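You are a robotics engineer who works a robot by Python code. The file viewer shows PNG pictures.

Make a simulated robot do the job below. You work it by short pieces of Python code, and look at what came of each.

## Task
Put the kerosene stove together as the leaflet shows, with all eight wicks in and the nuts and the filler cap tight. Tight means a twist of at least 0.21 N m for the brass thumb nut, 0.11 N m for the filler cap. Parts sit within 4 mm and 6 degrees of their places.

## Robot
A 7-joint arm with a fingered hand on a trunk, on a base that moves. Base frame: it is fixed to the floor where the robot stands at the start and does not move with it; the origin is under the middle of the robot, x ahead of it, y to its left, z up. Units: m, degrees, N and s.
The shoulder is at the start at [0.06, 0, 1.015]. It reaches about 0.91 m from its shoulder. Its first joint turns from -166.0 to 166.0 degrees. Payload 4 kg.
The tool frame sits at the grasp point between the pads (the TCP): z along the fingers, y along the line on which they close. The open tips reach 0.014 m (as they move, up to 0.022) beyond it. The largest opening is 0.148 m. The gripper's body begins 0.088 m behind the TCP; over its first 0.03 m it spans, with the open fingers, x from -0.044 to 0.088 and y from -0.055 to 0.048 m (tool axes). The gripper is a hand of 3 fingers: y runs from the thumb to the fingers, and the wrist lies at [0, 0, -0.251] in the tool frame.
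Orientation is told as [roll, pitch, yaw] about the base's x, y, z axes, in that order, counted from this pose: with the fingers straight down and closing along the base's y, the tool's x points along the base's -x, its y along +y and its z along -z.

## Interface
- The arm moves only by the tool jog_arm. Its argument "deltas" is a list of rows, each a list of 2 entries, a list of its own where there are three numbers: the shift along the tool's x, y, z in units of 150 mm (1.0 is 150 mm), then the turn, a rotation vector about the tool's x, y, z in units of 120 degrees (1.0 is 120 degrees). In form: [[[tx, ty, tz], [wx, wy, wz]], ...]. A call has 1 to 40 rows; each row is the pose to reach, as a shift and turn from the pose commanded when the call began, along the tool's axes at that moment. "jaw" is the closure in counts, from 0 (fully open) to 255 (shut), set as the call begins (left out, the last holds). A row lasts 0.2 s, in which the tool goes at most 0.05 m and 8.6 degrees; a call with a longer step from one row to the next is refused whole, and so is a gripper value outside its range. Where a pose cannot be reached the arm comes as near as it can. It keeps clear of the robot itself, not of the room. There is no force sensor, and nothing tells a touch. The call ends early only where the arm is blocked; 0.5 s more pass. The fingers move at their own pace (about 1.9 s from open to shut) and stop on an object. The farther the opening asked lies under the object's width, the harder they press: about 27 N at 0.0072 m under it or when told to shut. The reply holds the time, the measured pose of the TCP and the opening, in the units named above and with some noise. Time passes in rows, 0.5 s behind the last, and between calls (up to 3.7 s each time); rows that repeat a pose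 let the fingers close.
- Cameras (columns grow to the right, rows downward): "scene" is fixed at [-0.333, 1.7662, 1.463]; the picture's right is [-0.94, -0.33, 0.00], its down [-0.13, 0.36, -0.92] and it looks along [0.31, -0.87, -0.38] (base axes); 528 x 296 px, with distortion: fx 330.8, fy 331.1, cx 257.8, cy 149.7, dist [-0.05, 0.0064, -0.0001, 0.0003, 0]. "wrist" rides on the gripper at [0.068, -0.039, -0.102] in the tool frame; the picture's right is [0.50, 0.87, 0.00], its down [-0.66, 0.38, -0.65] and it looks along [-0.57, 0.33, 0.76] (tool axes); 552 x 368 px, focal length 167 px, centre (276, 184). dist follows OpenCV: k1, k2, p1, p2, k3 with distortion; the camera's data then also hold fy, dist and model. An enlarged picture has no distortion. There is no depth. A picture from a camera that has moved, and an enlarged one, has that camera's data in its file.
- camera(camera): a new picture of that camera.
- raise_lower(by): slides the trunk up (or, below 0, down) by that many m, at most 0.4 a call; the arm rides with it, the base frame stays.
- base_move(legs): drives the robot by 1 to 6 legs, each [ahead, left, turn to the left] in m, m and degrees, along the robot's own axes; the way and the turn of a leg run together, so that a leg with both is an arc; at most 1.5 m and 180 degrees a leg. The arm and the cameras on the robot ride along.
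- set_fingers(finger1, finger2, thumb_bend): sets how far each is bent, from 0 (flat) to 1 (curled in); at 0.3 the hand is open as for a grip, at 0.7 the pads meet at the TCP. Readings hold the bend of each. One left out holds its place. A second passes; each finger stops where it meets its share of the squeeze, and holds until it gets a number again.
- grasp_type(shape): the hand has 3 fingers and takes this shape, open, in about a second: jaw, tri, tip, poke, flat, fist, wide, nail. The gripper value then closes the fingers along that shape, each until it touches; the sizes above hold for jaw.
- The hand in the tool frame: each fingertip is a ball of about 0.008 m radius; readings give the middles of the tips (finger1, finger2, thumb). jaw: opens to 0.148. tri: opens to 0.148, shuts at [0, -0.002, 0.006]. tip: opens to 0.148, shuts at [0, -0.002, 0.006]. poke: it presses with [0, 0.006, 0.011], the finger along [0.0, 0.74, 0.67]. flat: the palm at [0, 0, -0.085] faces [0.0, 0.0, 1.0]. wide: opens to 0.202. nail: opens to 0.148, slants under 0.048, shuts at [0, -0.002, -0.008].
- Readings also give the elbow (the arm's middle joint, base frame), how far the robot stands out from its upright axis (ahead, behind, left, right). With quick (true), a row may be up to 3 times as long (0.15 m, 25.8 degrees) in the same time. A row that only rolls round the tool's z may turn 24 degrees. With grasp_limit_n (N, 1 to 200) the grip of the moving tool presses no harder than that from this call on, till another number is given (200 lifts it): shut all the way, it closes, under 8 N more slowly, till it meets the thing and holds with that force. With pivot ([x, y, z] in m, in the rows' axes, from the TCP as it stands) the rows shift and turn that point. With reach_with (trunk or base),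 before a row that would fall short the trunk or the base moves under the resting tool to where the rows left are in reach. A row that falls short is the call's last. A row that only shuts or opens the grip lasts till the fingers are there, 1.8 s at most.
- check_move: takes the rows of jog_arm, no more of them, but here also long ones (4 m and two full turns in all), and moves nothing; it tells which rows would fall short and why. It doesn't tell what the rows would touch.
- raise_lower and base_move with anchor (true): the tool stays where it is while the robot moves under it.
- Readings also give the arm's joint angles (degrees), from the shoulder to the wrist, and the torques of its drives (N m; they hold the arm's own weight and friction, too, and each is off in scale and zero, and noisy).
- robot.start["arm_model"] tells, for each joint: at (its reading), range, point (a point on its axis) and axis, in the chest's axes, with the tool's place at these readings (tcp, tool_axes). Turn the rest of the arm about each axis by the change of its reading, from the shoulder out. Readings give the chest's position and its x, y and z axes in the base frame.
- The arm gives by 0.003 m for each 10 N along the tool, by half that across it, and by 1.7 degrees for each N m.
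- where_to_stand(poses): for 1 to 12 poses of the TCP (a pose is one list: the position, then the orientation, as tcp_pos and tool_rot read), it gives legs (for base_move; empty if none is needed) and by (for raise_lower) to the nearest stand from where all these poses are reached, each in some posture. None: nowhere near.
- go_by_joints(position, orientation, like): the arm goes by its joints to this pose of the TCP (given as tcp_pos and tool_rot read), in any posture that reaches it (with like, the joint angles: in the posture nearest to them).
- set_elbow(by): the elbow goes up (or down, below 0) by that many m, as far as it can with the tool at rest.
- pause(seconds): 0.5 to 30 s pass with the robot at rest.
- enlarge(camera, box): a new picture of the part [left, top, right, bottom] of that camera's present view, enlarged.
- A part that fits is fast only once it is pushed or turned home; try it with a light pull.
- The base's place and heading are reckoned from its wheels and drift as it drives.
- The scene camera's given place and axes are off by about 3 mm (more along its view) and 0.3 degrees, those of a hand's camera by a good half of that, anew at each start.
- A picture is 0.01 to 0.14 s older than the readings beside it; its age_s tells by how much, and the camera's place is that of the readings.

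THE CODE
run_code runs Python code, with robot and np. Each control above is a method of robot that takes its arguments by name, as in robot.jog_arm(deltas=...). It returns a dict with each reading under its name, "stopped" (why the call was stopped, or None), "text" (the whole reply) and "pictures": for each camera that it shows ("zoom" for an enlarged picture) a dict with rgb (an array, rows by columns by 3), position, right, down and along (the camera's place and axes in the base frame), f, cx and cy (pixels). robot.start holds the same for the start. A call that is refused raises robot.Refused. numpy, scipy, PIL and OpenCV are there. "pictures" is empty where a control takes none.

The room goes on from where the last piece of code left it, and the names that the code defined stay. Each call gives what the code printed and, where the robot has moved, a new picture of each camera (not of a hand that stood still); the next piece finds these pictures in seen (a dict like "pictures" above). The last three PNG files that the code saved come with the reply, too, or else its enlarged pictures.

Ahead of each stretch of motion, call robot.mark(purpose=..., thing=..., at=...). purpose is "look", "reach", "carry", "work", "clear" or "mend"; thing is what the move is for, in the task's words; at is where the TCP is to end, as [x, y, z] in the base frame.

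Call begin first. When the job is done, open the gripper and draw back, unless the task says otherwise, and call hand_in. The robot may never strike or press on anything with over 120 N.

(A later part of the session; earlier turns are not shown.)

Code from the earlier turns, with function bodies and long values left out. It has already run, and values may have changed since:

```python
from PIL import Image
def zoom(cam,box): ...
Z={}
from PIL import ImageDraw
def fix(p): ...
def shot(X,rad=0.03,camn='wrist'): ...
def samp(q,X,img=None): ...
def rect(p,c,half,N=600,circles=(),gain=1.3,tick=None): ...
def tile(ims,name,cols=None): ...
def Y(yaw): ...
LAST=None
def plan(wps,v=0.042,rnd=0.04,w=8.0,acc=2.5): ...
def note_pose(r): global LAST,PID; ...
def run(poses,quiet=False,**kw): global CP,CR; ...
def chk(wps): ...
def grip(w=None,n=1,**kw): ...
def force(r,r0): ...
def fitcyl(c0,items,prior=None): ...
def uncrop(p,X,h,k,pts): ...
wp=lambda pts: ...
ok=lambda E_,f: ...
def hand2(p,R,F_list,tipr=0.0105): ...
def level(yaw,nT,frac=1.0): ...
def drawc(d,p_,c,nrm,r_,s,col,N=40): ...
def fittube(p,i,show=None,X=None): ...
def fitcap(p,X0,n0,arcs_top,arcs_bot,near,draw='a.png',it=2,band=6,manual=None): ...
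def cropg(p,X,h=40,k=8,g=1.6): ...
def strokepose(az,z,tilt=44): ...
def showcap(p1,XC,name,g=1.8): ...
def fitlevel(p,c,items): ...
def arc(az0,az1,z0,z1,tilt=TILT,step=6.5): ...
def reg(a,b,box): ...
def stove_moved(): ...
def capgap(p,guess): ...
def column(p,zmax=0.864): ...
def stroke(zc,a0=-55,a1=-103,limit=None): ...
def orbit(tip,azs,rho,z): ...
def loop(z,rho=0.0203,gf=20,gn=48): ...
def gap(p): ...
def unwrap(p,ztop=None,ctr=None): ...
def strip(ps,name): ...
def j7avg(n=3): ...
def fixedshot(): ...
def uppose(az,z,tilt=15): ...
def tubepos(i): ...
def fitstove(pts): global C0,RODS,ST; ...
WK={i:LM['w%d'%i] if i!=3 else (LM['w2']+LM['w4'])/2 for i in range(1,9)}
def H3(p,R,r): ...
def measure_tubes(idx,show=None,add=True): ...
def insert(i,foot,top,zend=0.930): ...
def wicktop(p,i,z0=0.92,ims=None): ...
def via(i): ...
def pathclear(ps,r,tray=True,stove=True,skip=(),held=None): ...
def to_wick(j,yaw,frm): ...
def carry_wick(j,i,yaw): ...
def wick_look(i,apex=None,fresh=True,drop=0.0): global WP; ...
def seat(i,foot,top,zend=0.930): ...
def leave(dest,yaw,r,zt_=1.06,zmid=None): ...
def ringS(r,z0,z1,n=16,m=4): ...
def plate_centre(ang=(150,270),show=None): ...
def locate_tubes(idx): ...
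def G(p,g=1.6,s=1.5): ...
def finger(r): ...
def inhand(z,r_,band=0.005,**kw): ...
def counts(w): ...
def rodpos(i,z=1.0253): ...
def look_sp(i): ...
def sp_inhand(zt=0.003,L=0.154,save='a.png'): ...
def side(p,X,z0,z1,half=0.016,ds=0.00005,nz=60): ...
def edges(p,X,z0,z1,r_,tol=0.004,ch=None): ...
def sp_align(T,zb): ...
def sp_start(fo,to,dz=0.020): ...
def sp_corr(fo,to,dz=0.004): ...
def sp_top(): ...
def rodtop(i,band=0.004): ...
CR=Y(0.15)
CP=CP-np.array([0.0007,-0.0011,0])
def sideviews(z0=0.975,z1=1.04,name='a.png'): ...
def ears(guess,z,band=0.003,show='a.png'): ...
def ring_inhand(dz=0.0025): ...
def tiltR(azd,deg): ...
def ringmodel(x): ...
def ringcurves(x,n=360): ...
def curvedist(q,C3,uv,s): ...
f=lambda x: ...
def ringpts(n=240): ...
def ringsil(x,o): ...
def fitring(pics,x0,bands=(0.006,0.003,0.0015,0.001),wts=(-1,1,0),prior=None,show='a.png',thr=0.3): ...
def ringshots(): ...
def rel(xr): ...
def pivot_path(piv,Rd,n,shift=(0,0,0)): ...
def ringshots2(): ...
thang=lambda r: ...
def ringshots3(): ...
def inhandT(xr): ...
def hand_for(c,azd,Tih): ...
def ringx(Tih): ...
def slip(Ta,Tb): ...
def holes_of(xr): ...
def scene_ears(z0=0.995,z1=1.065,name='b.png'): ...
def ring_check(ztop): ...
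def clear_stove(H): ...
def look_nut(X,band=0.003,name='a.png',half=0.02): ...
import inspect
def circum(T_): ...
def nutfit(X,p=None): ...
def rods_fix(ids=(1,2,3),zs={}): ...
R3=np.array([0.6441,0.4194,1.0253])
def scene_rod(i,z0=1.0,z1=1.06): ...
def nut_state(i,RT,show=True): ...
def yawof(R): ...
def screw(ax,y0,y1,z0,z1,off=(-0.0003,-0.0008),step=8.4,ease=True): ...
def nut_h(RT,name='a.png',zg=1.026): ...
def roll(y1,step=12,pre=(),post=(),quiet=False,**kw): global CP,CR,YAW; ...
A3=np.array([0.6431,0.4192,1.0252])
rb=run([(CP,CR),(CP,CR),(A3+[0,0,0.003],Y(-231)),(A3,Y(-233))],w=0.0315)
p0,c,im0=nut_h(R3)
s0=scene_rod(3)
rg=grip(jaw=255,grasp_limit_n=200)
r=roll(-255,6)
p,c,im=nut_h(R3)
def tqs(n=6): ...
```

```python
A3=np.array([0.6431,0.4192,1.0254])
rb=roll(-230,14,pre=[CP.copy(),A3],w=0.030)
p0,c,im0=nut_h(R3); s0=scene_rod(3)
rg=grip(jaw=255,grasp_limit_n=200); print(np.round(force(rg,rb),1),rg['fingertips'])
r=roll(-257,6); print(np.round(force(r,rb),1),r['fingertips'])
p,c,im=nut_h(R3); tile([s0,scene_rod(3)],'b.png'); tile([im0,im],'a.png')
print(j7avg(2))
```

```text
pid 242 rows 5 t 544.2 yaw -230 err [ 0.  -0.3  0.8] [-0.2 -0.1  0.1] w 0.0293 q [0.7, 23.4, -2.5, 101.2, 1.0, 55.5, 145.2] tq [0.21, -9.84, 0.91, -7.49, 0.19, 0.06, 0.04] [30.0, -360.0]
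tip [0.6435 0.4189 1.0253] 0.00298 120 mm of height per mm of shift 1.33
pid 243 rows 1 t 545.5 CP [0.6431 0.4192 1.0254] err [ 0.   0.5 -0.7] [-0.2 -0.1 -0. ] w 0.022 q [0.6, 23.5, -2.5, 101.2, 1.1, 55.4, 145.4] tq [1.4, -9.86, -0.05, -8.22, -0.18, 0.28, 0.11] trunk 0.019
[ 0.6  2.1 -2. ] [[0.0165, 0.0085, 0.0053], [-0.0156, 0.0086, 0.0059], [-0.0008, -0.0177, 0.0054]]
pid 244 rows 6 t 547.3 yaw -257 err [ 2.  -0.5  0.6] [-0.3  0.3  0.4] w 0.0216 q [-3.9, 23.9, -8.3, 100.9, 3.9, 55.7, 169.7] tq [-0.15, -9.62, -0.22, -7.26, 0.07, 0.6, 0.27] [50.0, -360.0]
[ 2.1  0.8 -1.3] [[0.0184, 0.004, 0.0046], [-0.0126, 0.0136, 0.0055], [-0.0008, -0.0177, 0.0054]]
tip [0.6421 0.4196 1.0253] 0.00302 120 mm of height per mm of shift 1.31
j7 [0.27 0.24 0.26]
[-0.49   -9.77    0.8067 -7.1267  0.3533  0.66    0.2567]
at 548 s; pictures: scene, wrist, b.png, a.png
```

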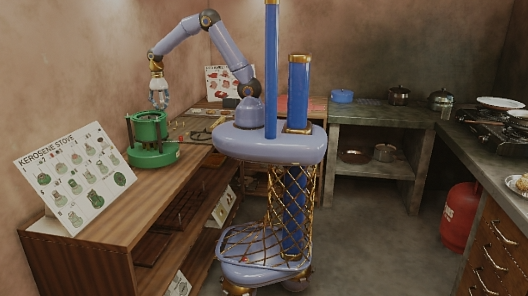

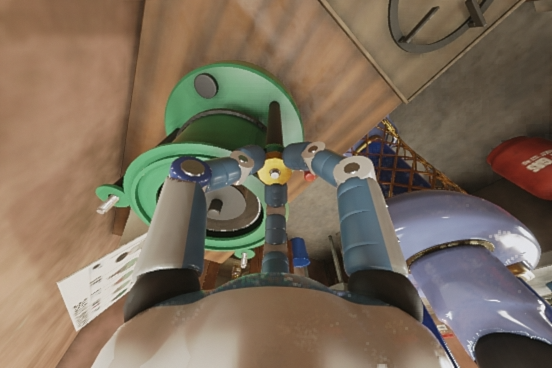

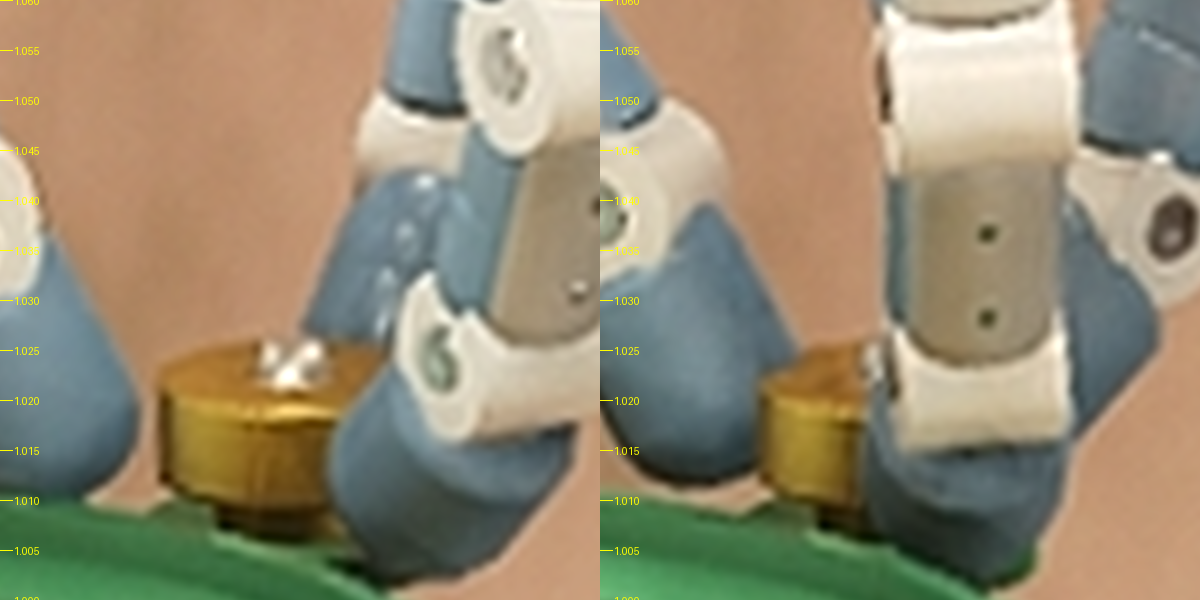

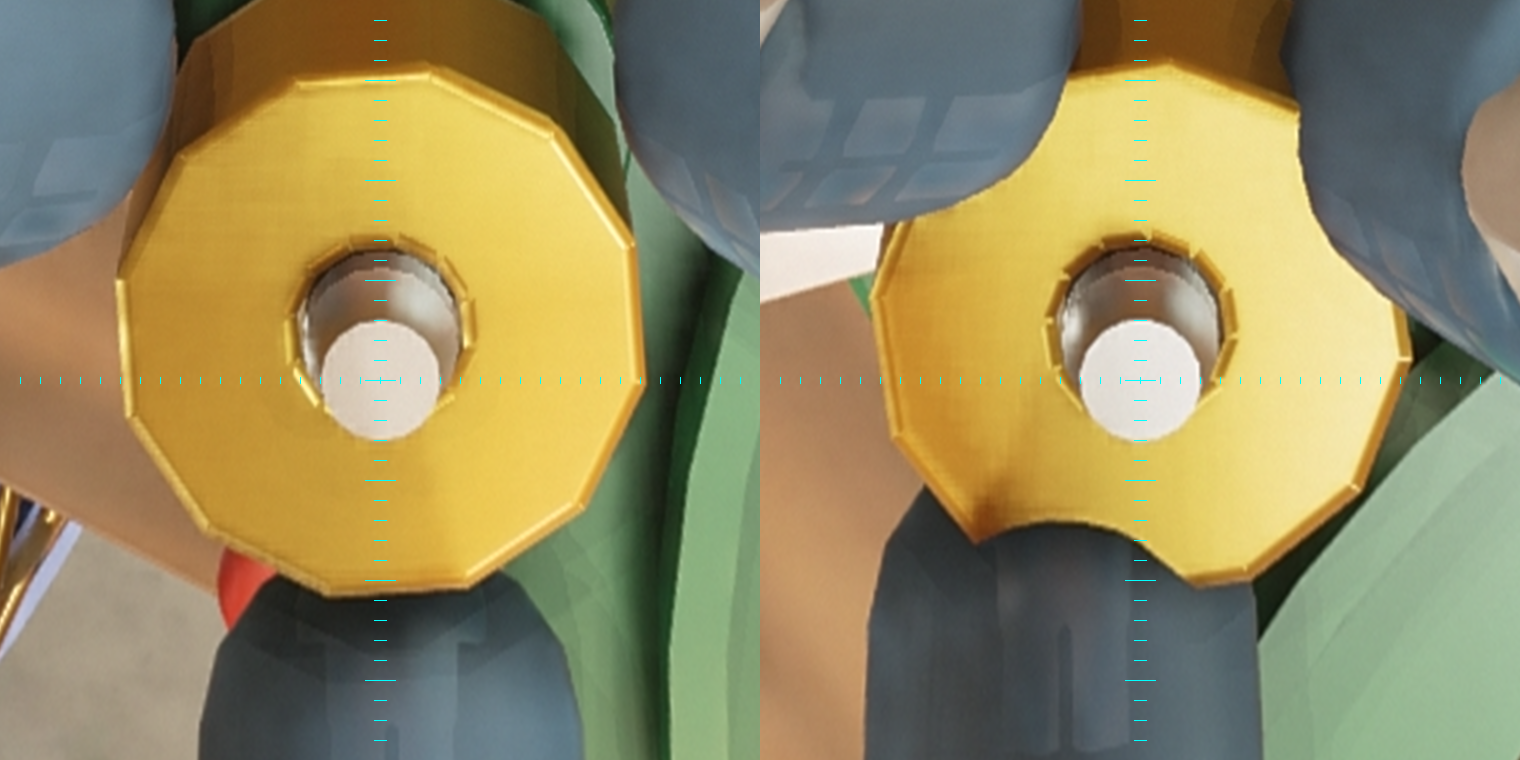

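```python
def nut_ang(im):
    """angle of the 12-gon in the rectified picture (flat normal, degrees, mod 30), from edge directions"""
    import cv2
    A=np.array(im).astype(np.float32); m=((A[...,0]-A[...,2])>70)&(A[...,0]>110)&(A[...,1]>0.55*A[...,0])
    g=cv2.GaussianBlur(A[...,0]+A[...,1]-A[...,2],(0,0),2.0); gx=cv2.Sobel(g,cv2.CV_32F,1,0); gy=cv2.Sobel(g,cv2.CV_32F,0,1)
    yy,xx=np.mgrid[:760,:760]; rr=np.hypot(xx-381,yy-329); md=cv2.dilate(m.astype(np.uint8),np.ones((9,9)))>0
    a=np.arctan2(gx,-gy); pa=np.arctan2(xx-381,329-yy); ok=(rr>245)&(rr<275)&md&(np.abs(np.cos(a-pa))>0.96)
    w=np.hypot(gx,gy)[ok]; z=(w*np.exp(12j*a[ok])).sum()/w.sum(); return round(np.degrees(np.angle(z))/12,1),round(abs(z),2)
print(nut_ang(im0),nut_ang(im))
z0=zoom('wrist',[150,110,400,277]); pa,c,ima=nut_h(R3); print(nut_ang(ima))
r=grip(jaw=255,grasp_limit_n=18); print(np.round(force(r,rb),1),r['fingertips'])
print(j7avg(1))
z1=zoom('wrist',[150,110,400,277]); pb,c,imb=nut_h(R3); print(nut_ang(imb))
tile([ima,imb],'a.png'); tile([Image.fromarray(z0['rgb']),Image.fromarray(z1['rgb'])],'b.png')
```

```text
(np.float32(-3.9), np.float32(0.66)) (np.float32(-8.6), np.float32(0.62))
tip [0.6447 0.4195 1.0253] 0.00307 49 mm of height per mm of shift 1.34
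(np.float32(7.2), np.float32(0.31))
pid 245 rows 1 t 548.9 CP [0.6431 0.4192 1.0254] err [ 2.1 -3.7 -0.5] [-0.2  0.1  0.3] w 0.0221 q [-3.7, 23.9, -8.4, 100.8, 3.8, 55.8, 169.5] tq [-2.85, -10.04, 2.68, -6.22, 1.13, 0.79, 0.34] trunk 0.019
[ 3.2 -4.6 -0.2] [[0.0122, 0.0096, 0.0042], [-0.0203, 0.0065, 0.0056], [-0.0002, -0.0165, 0.0054]]
j7 [0.34 0.28]
[-3.08  -9.915  2.665 -6.2    1.075  0.855  0.31 ]
tip [0.6429 0.4209 1.0253] 0.0039 80 mm of height per mm of shift 1.3
(np.float32(1.2), np.float32(0.28))
at 549 s; pictures: scene, wrist, a.png, b.png
```

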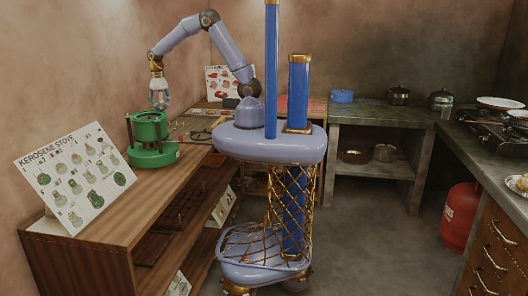

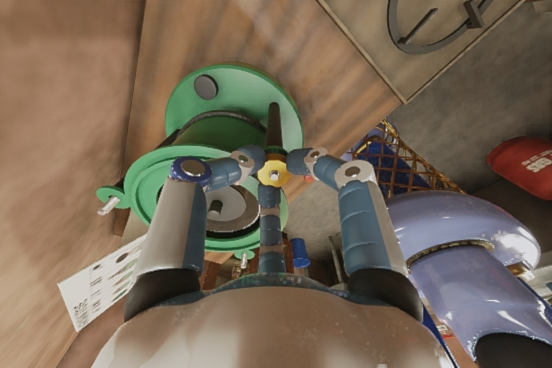

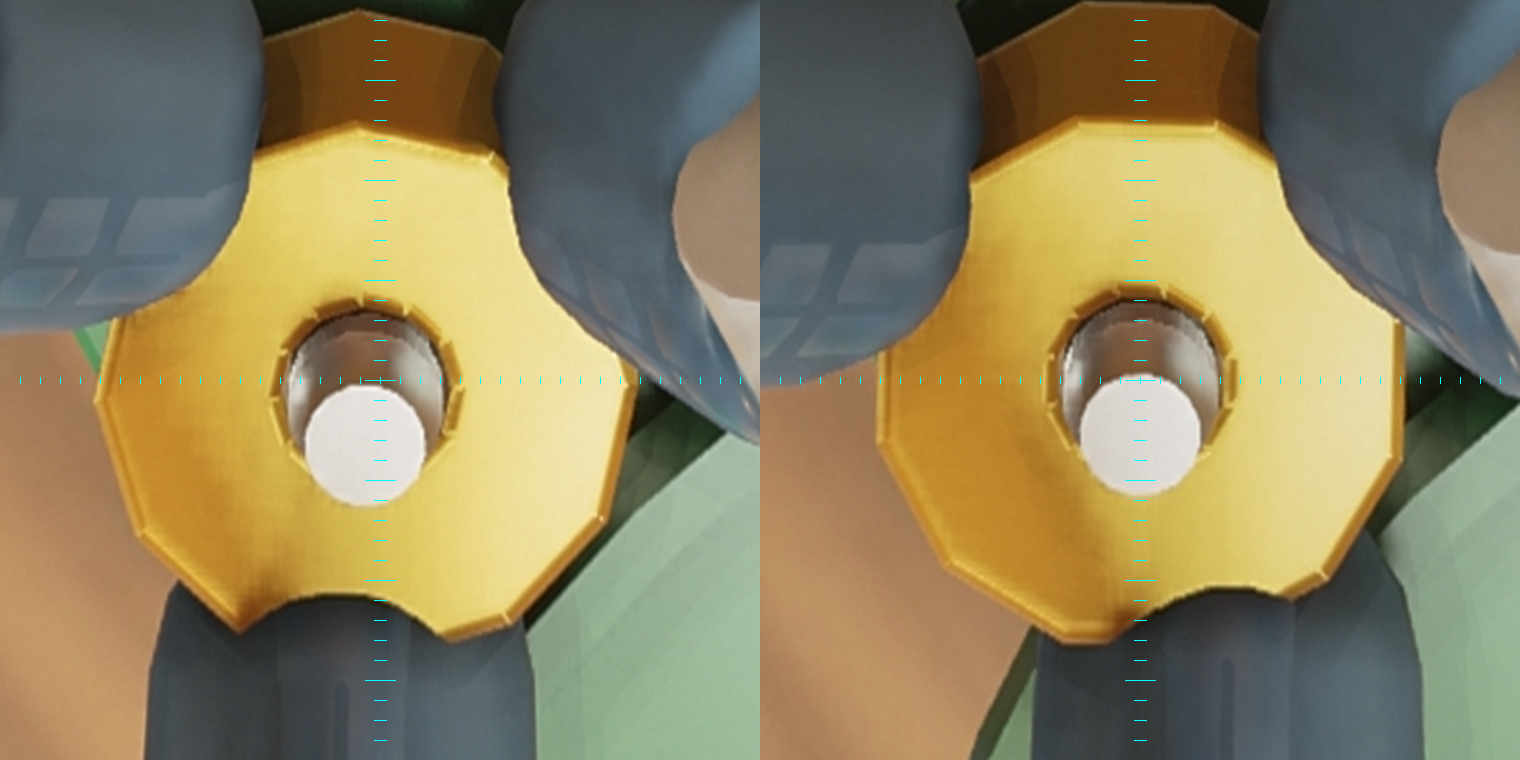

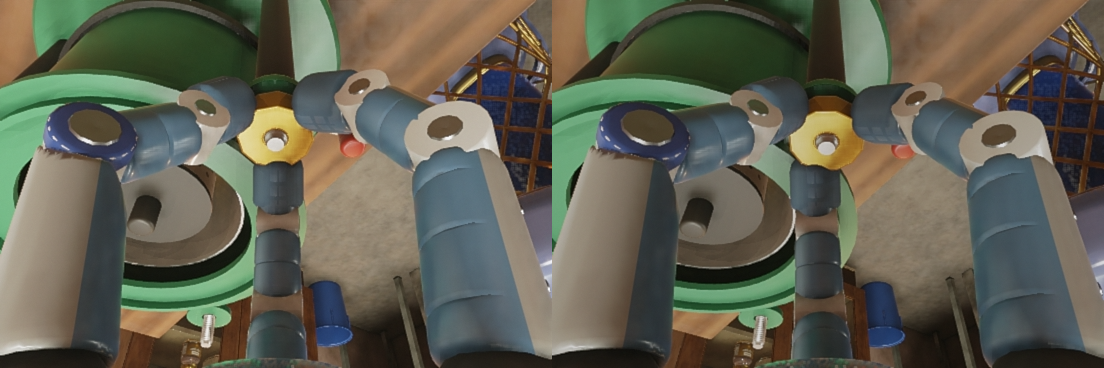

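```python
import cv2
def nut_view(RT,p=None):
    X=np.array([RT[0],RT[1],1.0253])
    if p is None: p=shot(X,0.018)
    q=fix(p); s=np.arange(-0.021,0.021,0.00005); N=len(s)
    def rec(c,z):
        P=np.zeros((N,N,3)); P[...,0]=c[0]-s[:,None]; P[...,1]=c[1]-s[None,:]; P[...,2]=z; return np.clip(samp(q,P),0,255).astype(np.float32)
    A=rec(X,1.022); br=((A[...,0]-A[...,2])>0.42*A[...,0])&(A[...,0]>70)&(A[...,1]>0.55*A[...,0])&(A[...,0]>A[...,1])
    g=cv2.GaussianBlur(A[...,0]+A[...,1]-A[...,2],(0,0),1.8); gx=cv2.Sobel(g,cv2.CV_32F,1,0); gy=cv2.Sobel(g,cv2.CV_32F,0,1); w=np.hypot(gx,gy)
    m=(cv2.dilate(br.astype(np.uint8),np.ones((7,7)))>0)&(w>12); yy,xx=np.nonzero(m); ga=np.arctan2(-gx[m],-gy[m]); ww=np.minimum(w[m],60); px,py=-s[yy],-s[xx]
    best=None
    # 12-gon: edge points lie at the apothem along their normal
    from scipy.optimize import minimize
    def sc(v,sig):
        dx,dy=px-v[0]*1e-3,py-v[1]*1e-3; a=np.arctan2(dy,dx); th=np.radians(v[2]); k=np.round((a-th)/(np.pi/6))*(np.pi/6)+th
        return -(ww*np.exp(-0.5*((dx*np.cos(k)+dy*np.sin(k)-v[3]*1e-3)/sig)**2)*np.exp(-0.5*(np.sin(ga-k)/0.12)**2)).sum()
    sub=slice(None)
    c=[(sc([x,y,t,13.4],0.0005),x,y,t) for x in np.arange(-4,4.1,1) for y in np.arange(-4,4.1,1) for t in range(0,30,5)]; c.sort()
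    res=min([minimize(sc,[x,y,t,13.4],args=(0.00025,),method='Nelder-Mead',options=dict(initial_simplex=np.array([x,y,t,13.4])+np.vstack([np.zeros(4),np.diag([0.4,0.4,2,0.15])]),xatol=0.02,fatol=1)) for _,x,y,t in c[:4]],key=lambda r_:r_.fun); v=res.x
    im=Image.fromarray(np.clip(A*1.15,0,255).astype(np.uint8)); d=ImageDraw.Draw(im)
    for k in range(12):
        a=np.radians(v[2]+15+30*k); R_=v[3]/np.cos(np.pi/12); x=N/2-(v[1]+R_*np.sin(a))*20; y=N/2-(v[0]+R_*np.cos(a))*20; d.ellipse([x-2,y-2,x+2,y+2],fill=(255,0,255))
    print('nut centre',np.round(X[:2]+v[:2]*1e-3,4),'flat az mod 30: %.1f'%(v[2]%30),'apothem %.2f'%v[3],'score %d'%-res.fun)
    return im.resize((630,630)),v
ims=[nut_view(R3,p_)[0] for p_ in (p0,p,pa,pb)]
print(j7avg(3)); print(LAST['fingertips'],LAST['tcp_pos'])
ims.append(nut_view(R3)[0]); tile(ims,'a.png',cols=3); scene_rod(3).save('b.png')
```

```text
nut centre [0.6436 0.419 ] flat az mod 30: 6.2 apothem 13.39 score 762500
nut centre [0.6422 0.4196] flat az mod 30: 4.5 apothem 13.53 score 459577
nut centre [0.6421 0.4214] flat az mod 30: 24.7 apothem 13.50 score 464335
nut centre [0.6412 0.4229] flat az mod 30: 13.6 apothem 13.49 score 503303
j7 [0.34 0.22 0.13 0.03]
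[-3.105  -9.59    2.495  -6.165   0.9575  0.9     0.18  ]
[[0.0122, 0.0096, 0.0042], [-0.0203, 0.0065, 0.0056], [-0.0002, -0.0165, 0.0054]] [0.6452, 0.4155, 1.0249]
nut centre [0.6411 0.422 ] flat az mod 30: 14.8 apothem 13.48 score 512378
at 551 s; pictures: scene, wrist, a.png, b.png
```

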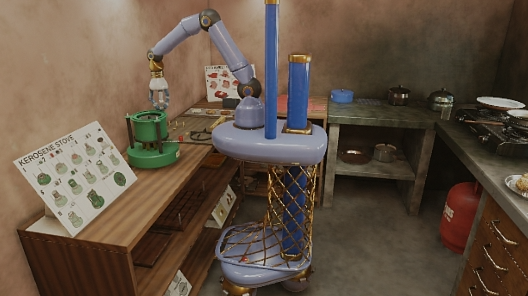

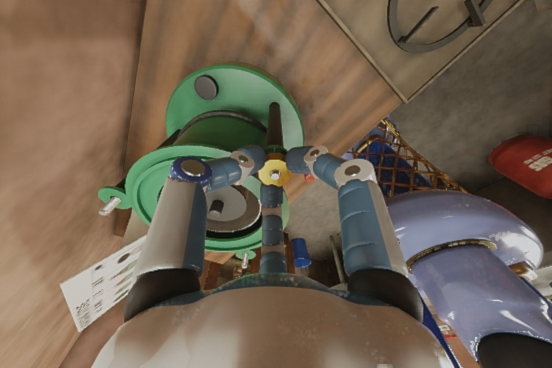

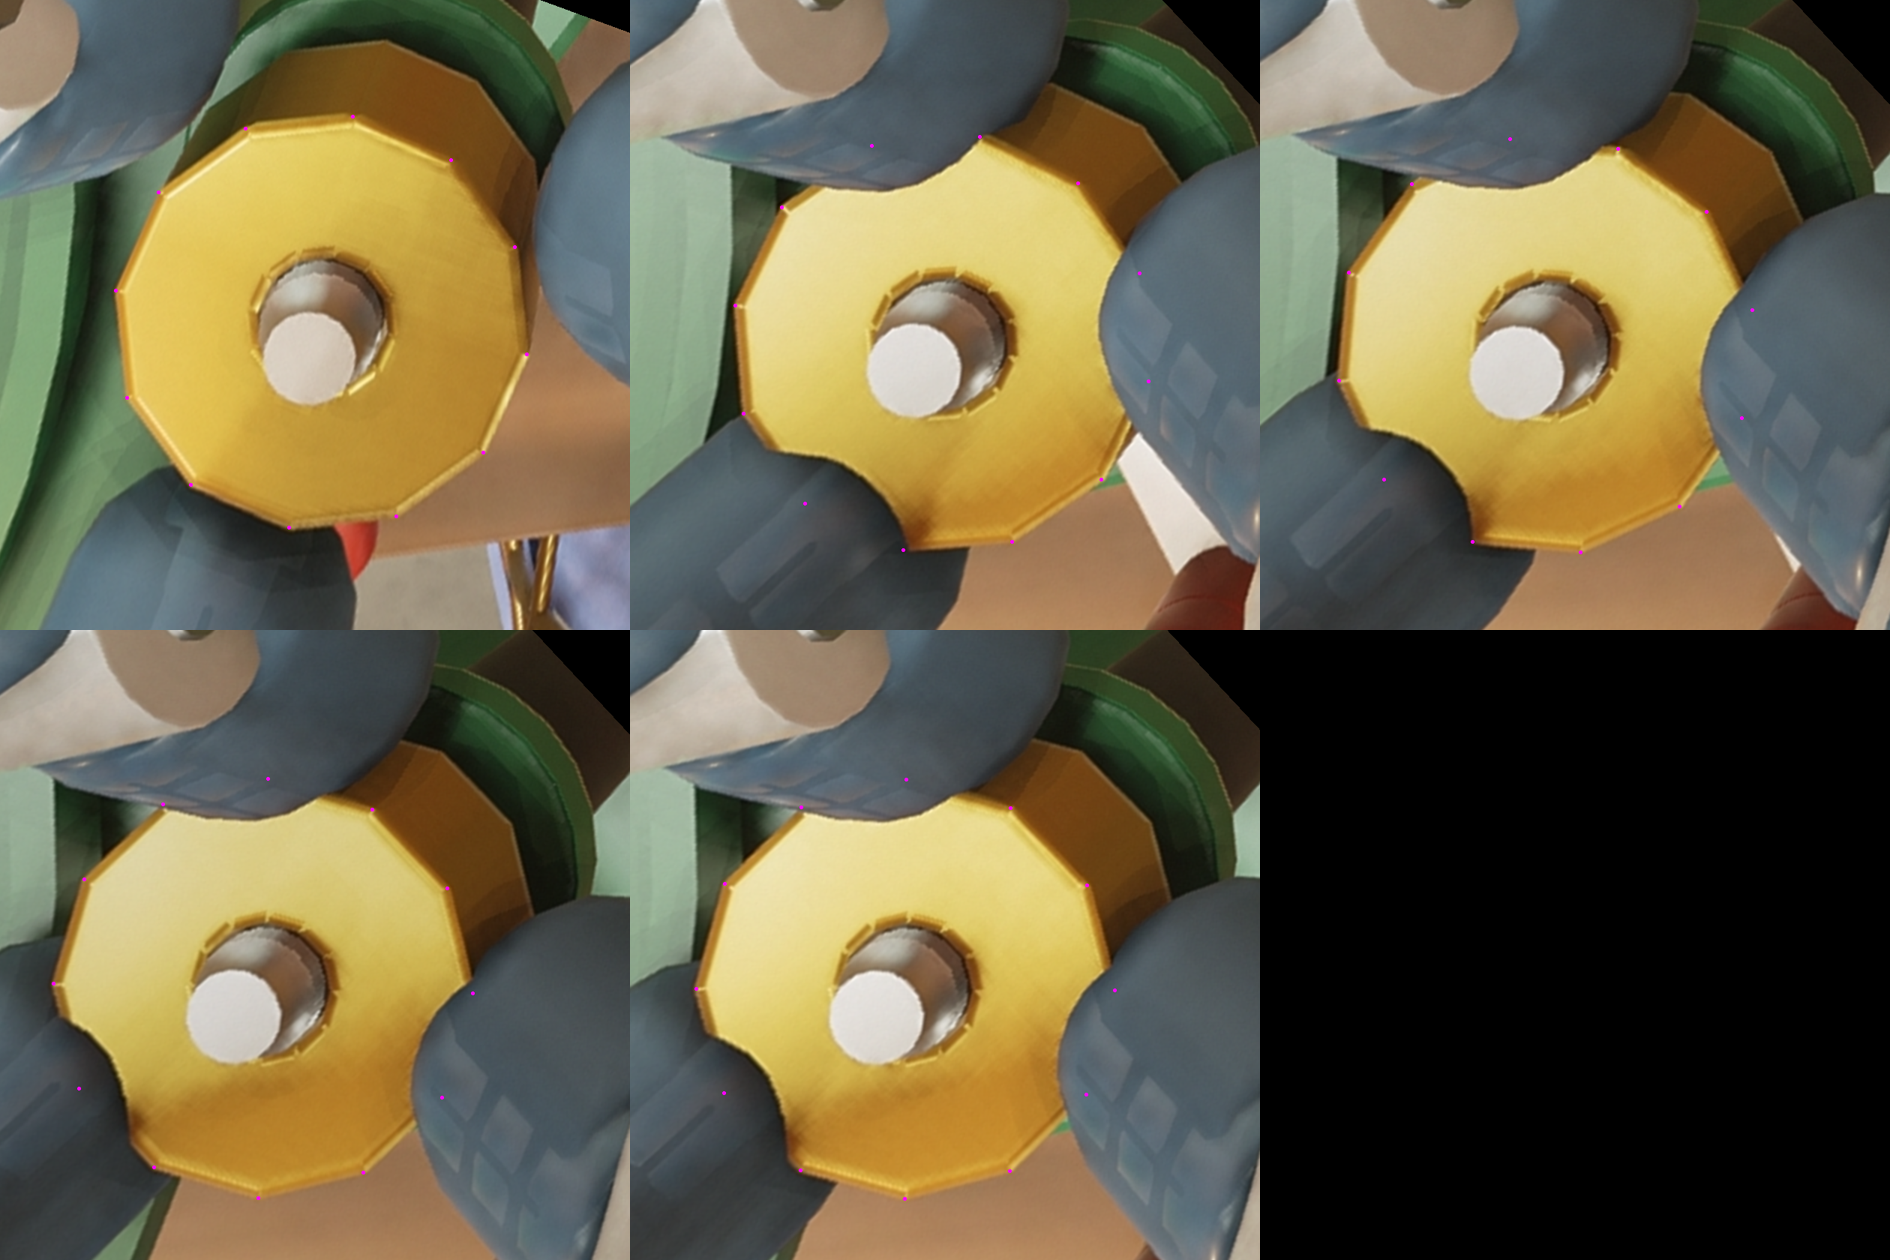

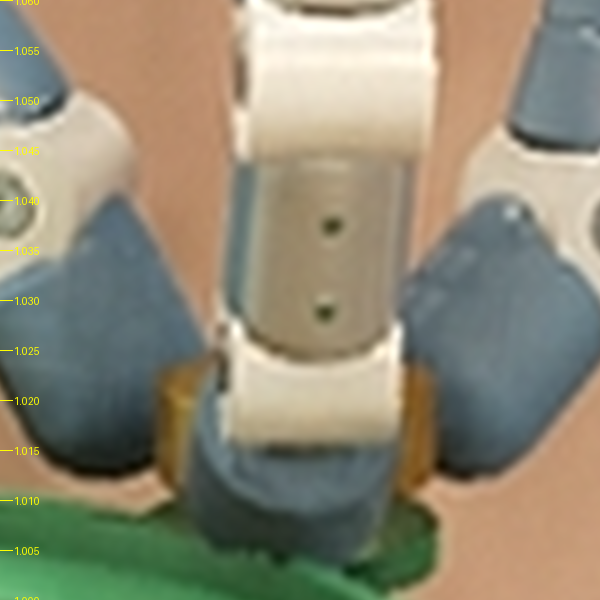

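```python
rb=roll(-230,14,pre=[CP.copy(),CP.copy()],w=0.031)
im0,v0=nut_view(R3); print(rb['fingertips']); im0.save('a.png'); scene_rod(3).save('b.png')
```

```text
pid 246 rows 5 t 553.1 yaw -230 err [ 0.4 -1.1  1.1] [-0.3  0.4  0.1] w 0.0297 q [1.5, 23.7, -1.4, 100.9, 0.2, 55.8, 146.0] tq [-0.04, -9.5, 1.24, -7.7, 0.23, 0.09, 0.09] [30.0, -360.0]
nut centre [0.6434 0.4195] flat az mod 30: 14.9 apothem 13.39 score 738703
[[0.0196, 0.0113, 0.0056], [-0.0199, 0.0111, 0.0062], [0.0007, -0.0227, 0.0057]]
at 553 s; pictures: scene, wrist, a.png, b.png
```

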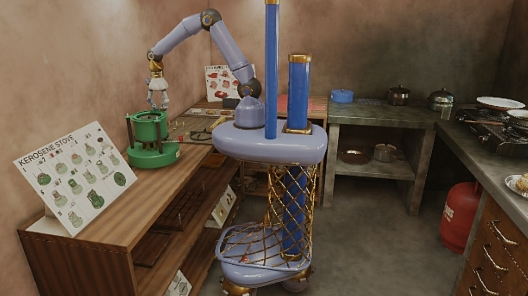

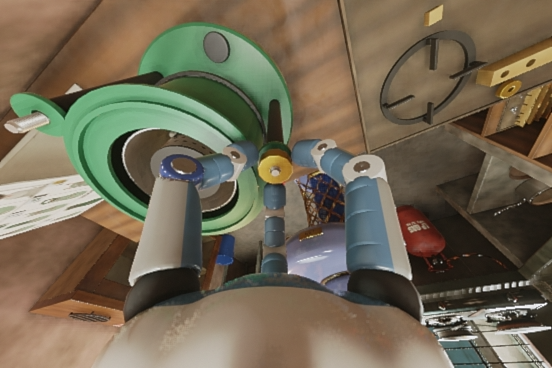

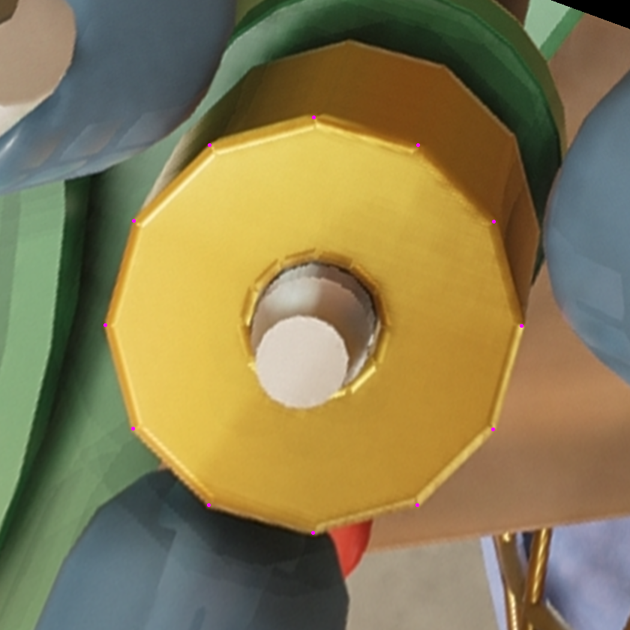

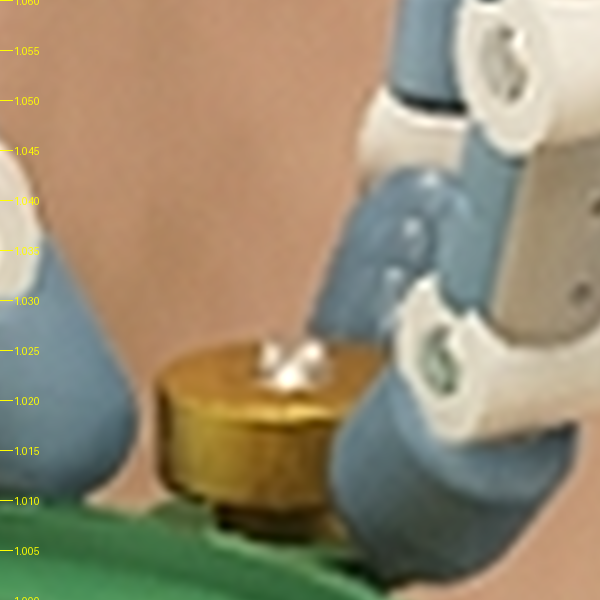

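```python
def tighten(RT,y1,rb,lim=22,nmax=6,goal=0.39):
    log=[]; pics=[]
    rg=grip(jaw=255,grasp_limit_n=lim,quiet=True); print('grip',np.round(force(rg,rb),1),rg['fingertips'])
    r=roll(y1,6,quiet=True)
    for k in range(nmax+1):
        F=force(r,rb); j=r['joint torques'][6]; log.append(j); pics.append(shot(np.array([RT[0],RT[1],1.0253]),0.018)); print(r['clock'],'j7',j,'F',np.round(F,1),r['fingertips'],r['tcp_pos'])
        if (len(log)>1 and np.mean(log[-2:])>=goal) or np.hypot(F[0],F[1])>8 or (k>=2 and j<max(log)-0.1) or k==nmax: break
        r=robot.pause(seconds=0.5); note_pose(r)
    rr=grip(0.031,n=2,quiet=True); pics.append(shot(np.array([RT[0],RT[1],1.0253]),0.018)); print('released',rr['joint torques'])
    ims=[nut_view(RT,p_)[0].resize((420,420)) for p_ in pics]; tile(ims,'a.png',cols=4); return log
log=tighten(R3,-256,rb)
```

```text
grip [-0.2  0.1 -2. ] [[0.0156, 0.0102, 0.0052], [-0.0153, 0.0098, 0.0059], [0.0005, -0.0187, 0.0052]]
555.8 j7 0.32 F [-1.2  4.  -3.2] [[0.0187, 0.0065, 0.0051], [-0.0128, 0.0106, 0.0055], [0.0002, -0.017, 0.004]] [0.6422, 0.4206, 1.0262]
556.3 j7 0.34 F [ 1.1  3.1 -2. ] [[0.0181, 0.0092, 0.0056], [-0.0169, 0.0029, 0.0039], [0.0, -0.0157, 0.0049]] [0.6439, 0.4194, 1.0256]
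556.8 j7 0.28 F [ 1.2  3.3 -1.4] [[0.0181, 0.0092, 0.0056], [-0.0161, 0.004, 0.004], [0.0, -0.0157, 0.0049]] [0.6441, 0.4196, 1.0256]
557.3 j7 0.21 F [ 2.1  3.8 -2.1] [[0.0181, 0.0092, 0.0056], [-0.0156, 0.0044, 0.0038], [0.0, -0.0157, 0.0049]] [0.6444, 0.4199, 1.0255]
released [0.19, -9.66, 0.57, -7.66, 0.11, 0.2, 0.04]
nut centre [0.6435 0.4176] flat az mod 30: 9.3 apothem 13.49 score 495128
nut centre [0.6422 0.4183] flat az mod 30: 3.8 apothem 13.48 score 472190
nut centre [0.6421 0.4181] flat az mod 30: 3.9 apothem 13.47 score 483280
nut centre [0.6417 0.4178] flat az mod 30: 4.0 apothem 13.46 score 482726
nut centre [0.6433 0.4191] flat az mod 30: 4.6 apothem 13.37 score 731608
at 559 s; pictures: scene, wrist, a.png
```

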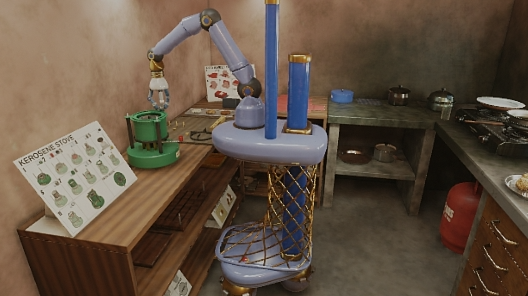

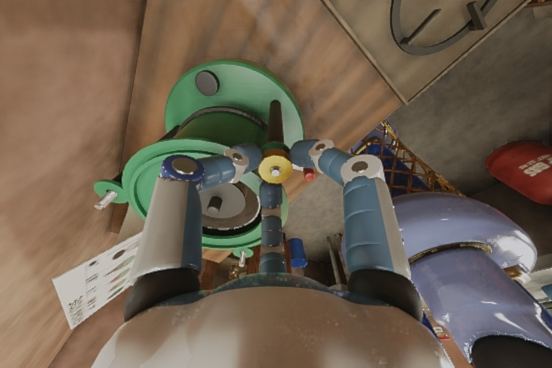

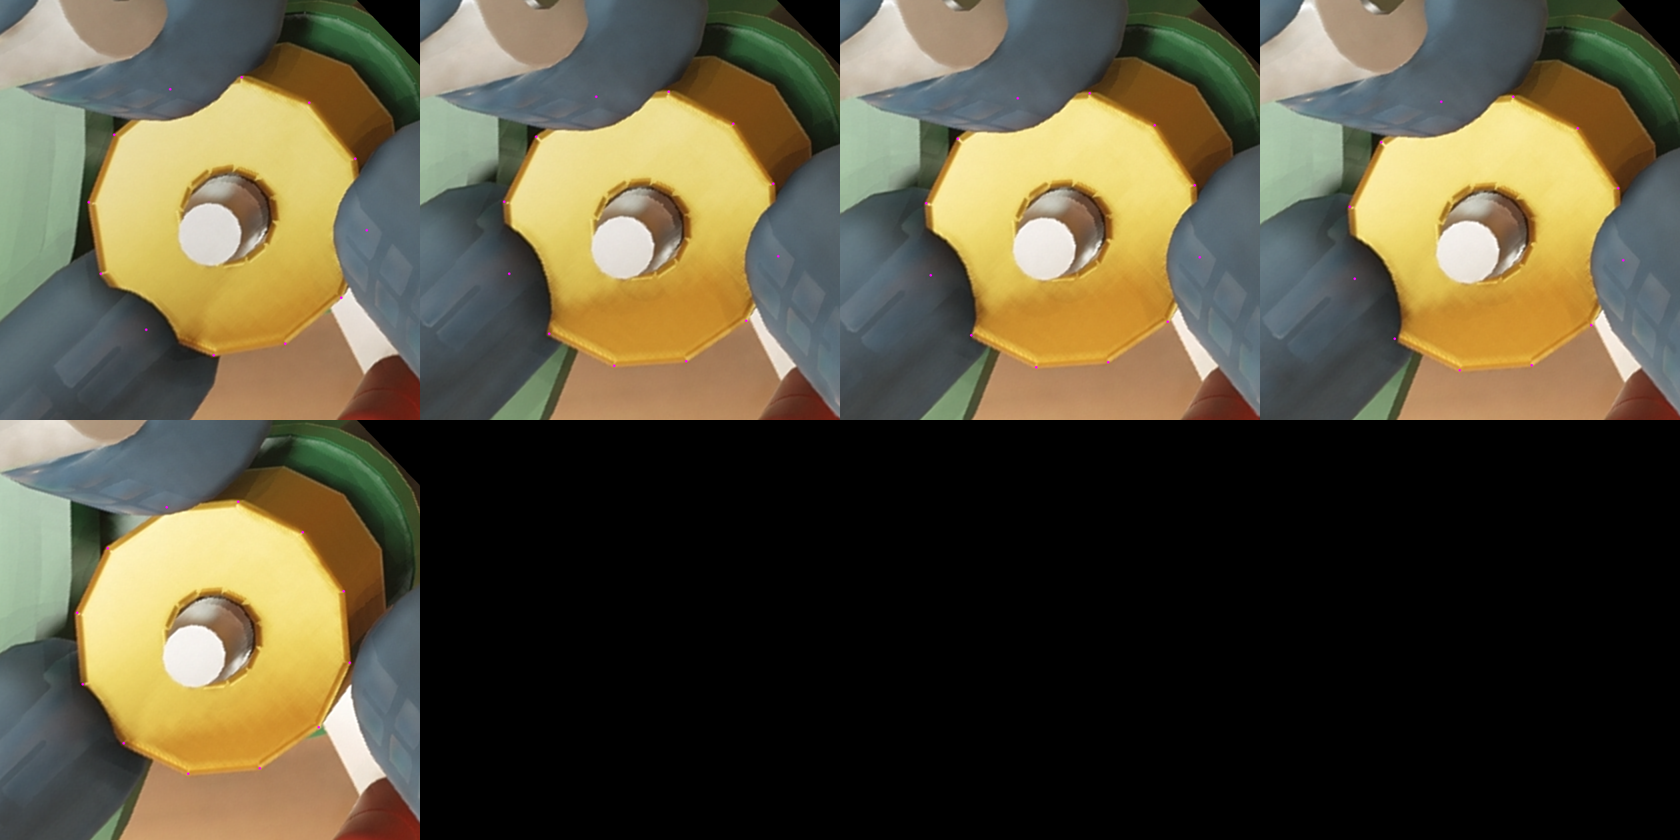

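```python
NB=np.array([0.511,0.023,0.801])
wps=[(CP+[0,0,0.035],Y(-252),0.015),(np.array([0.60,0.27,1.04]),Y(-190)),(np.array([0.525,0.07,0.91]),Y(-110)),(NB+[0,0,0.034],Y(-82.5),0.025)]
ps=plan(wps,rnd=0.07); print(len(ps),pathclear(ps[3:],0.026,held=(np.zeros((0,3)),np.zeros(0))),chk(wps))
robot.mark(purpose='clear',thing='brass thumb nut',at=(CP+[0,0,0.035]).tolist())
r=run(ps[:4],quiet=True) if False else None
robot.mark(purpose='reach',thing='second brass thumb nut',at=(NB+[0,0,0.0025]).tolist())
r=run(ps,w=0.036)
c,rr,c2,r2,im=look_nut(NB,band=0.004,name=None)
pB=shot(NB+[0.005,-0.03,0],0.085); Z['nutBA']=pB
tile([im,rect(pB,NB+[0.005,-0.04,0],0.085,N=700,gain=1.2,tick=0.01)],'a.png')
```

```text
25 (15.7, 'block') every row is in reach
fingertips at the last pose, as now bent (base frame): [[0.518, 0.043, 0.831], [0.52, 0.004, 0.833], [0.491, 0.019, 0.833]]
pid 253 rows 25 t 564.6 CP [0.511 0.023 0.835] err [-0.6 -1.3  2.6] [-0.2  0.2  0.1] w 0.0367 q [67.4, 47.5, 14.5, 101.5, -20.1, 33.5, -39.2] tq [0.7, -11.57, 2.23, -5.81, 0.14, 0.15, 0.03] trunk 0.019
nut [0.5118 0.0224 0.801 ] 0.01324 74 hole [0.5122 0.0223 0.801 ] 0.00427 100
at 565 s; pictures: scene, wrist, a.png
```

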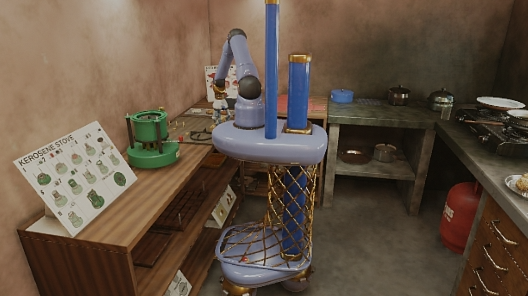

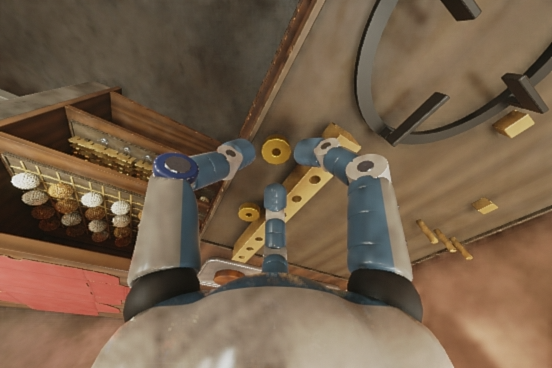

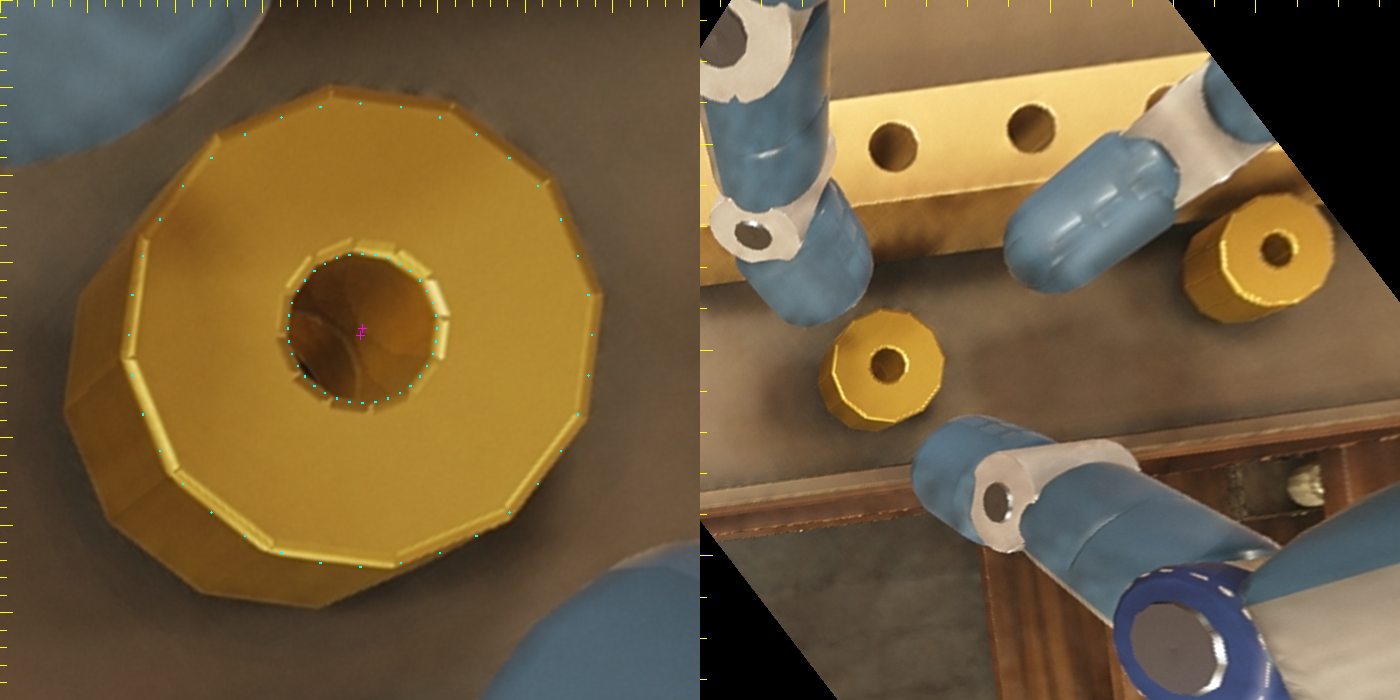

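```python
src=inspect.getsource(nut_view).replace("def nut_view(RT,p=None):","def nut_at(RT,p=None):").replace("X=np.array([RT[0],RT[1],1.0253])","X=np.array(RT,float)").replace("A=rec(X,1.022)","A=rec(X,X[2])").replace("return im.resize((630,630)),v","o=q['position']; c=np.array([*(X[:2]+v[:2]*1e-3),X[2]]); c2=o+(c-o)*13.5/v[3]; print('  scaled',np.round(c2,4)); return im.resize((630,630)),v,c,c2")
exec(src)
imB,vB,cB,cB2=nut_at(np.array([0.512,0.0223,0.801]))
zt=cB2[2]
imA,vA,cA,cA2=nut_at(np.array([0.541,-0.0725,zt]))
pA=shot(np.array([0.55,-0.07,zt]),0.04); Z['nutA1']=pA
i1=rect(pA,np.array([0.55,-0.07,zt+0.0125]),0.04,N=630,gain=1.1,tick=0.002)
pR=shot(np.array([0.495,0.02,zt]),0.04); i2=rect(pR,np.array([0.495,0.02,zt-0.011]),0.04,N=630,gain=1.4,tick=0.002,circles=[(*cB2[:2],0.0135),(*cB2[:2],0.036)])
tile([imB,imA,i1,i2],'a.png',cols=2)
print(WK)
```

```text
nut centre [0.5122 0.0224] flat az mod 30: 22.5 apothem 13.30 score 799059
  scaled [0.5129 0.0215 0.799 ]
nut centre [ 0.5415 -0.0745] flat az mod 30: 4.7 apothem 13.69 score 706746
  scaled [ 0.5404 -0.0724  0.8009]
{1: array([ 0.5796, -0.1559,  0.862 ]), 2: array([ 0.5763, -0.126 ,  0.8614]), 3: array([ 0.572 , -0.0953,  0.8616]), 4: array([ 0.5678, -0.0645,  0.8617]), 5: array([ 0.5634, -0.0342,  0.8621]), 6: array([ 0.5595, -0.0032,  0.8619]), 7: array([0.5555, 0.0277, 0.8617]), 8: array([0.5512, 0.0583, 0.8619])}
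at 565 s; pictures: a.png
```

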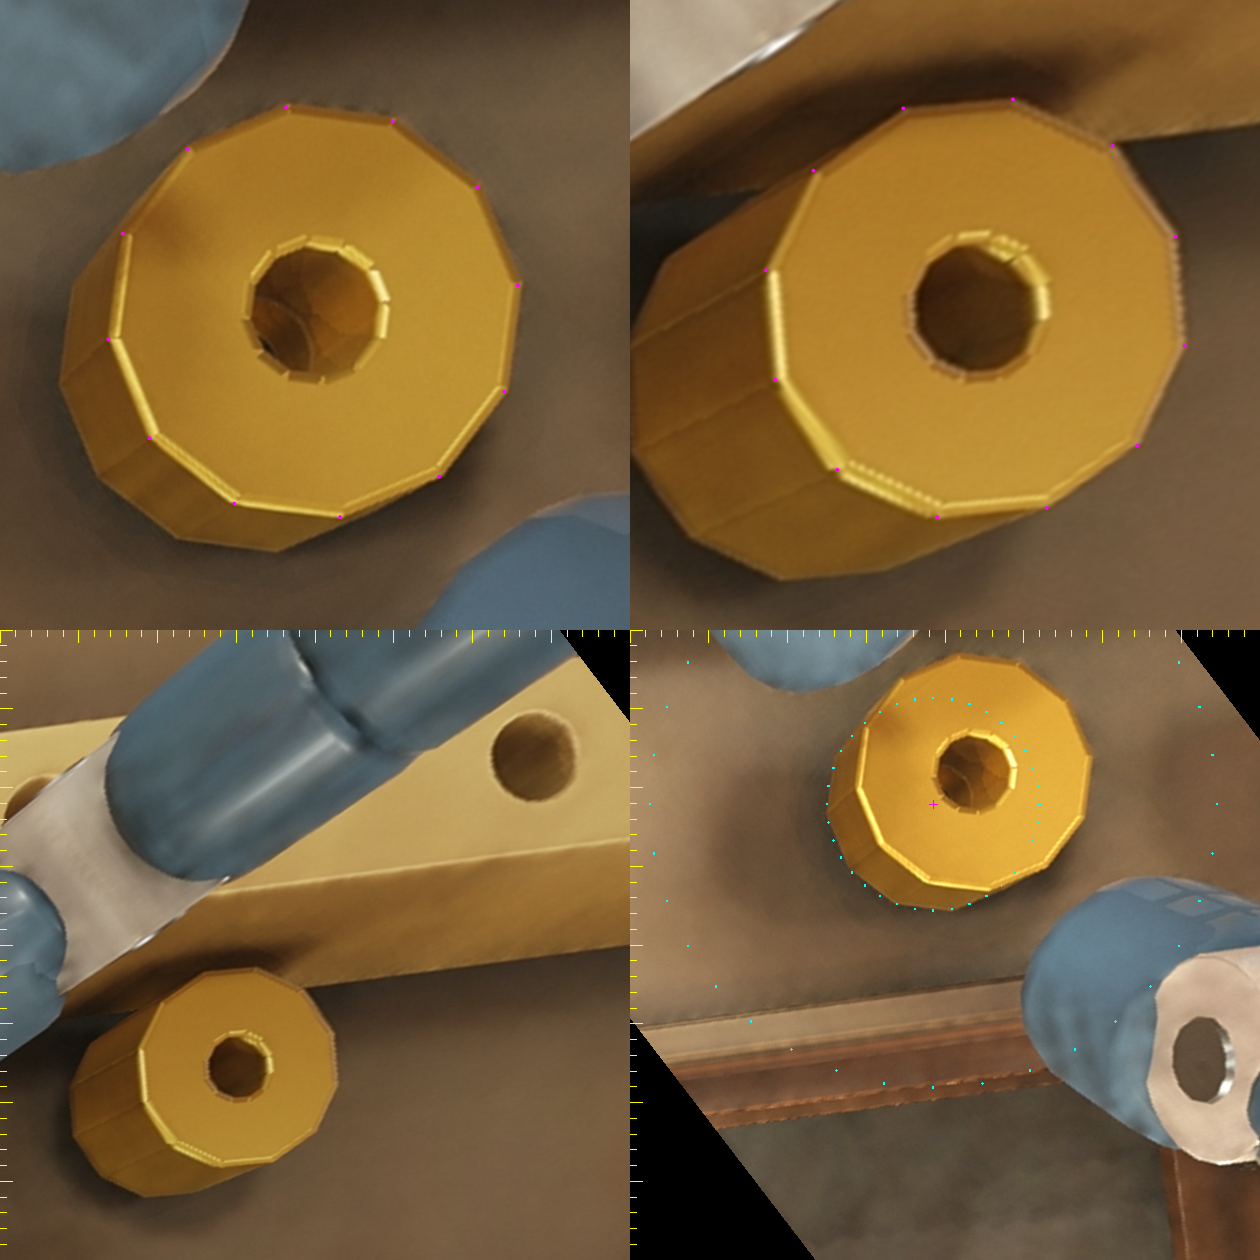

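```python
NA=cA2.copy()
P=np.array([0.5131,0.0215,0.8036])
ps=plan([(P+[0,0,0.014],Y(-82.5),0.012),(P,Y(-82.5),0.005)]); print(pathclear(ps,0.0235,skip=('nutB',)))
r0=run(ps,w=0.033)
r1=grip(jaw=255,grasp_limit_n=9); print(r1['fingertips'],force(r1,r0))
im,v,c,c2=nut_at(CP+[0,0,-0.0045]); print((c-CP)*1e3,(c2-CP)*1e3); im.save('a.png')
```

```text
(1.0, 'block')
pid 254 rows 6 t 566.2 CP [0.5131 0.0215 0.8036] err [ 0.2 -1.9  3.9] [-0.3  0.4 -0. ] w 0.0325 q [66.0, 51.7, 13.0, 99.7, -20.8, 31.1, -38.5] tq [-1.06, -10.19, 2.17, -4.81, 0.19, -0.09, 0.1] trunk 0.019
pid 255 rows 1 t 567.5 CP [0.5131 0.0215 0.8036] err [-0.5 -2.4  4. ] [-0.3  0.3  0.1] w 0.0236 q [66.1, 51.8, 13.0, 99.7, -20.9, 30.9, -38.6] tq [-0.32, -11.19, 2.9, -4.74, 0.32, -0.16, 0.01] trunk 0.019
[[0.0171, 0.0094, 0.0063], [-0.0151, 0.0095, 0.0048], [0.0001, -0.0191, 0.0053]] [-0.3054 -0.2464 -1.7515]
nut centre [0.5123 0.0218] flat az mod 30: 23.5 apothem 13.45 score 493762
  scaled [0.5125 0.0215 0.7987]
[-0.7646  0.2575 -4.5   ] [-0.5784  0.0114 -4.9289]
at 568 s; pictures: scene, wrist, a.png
```

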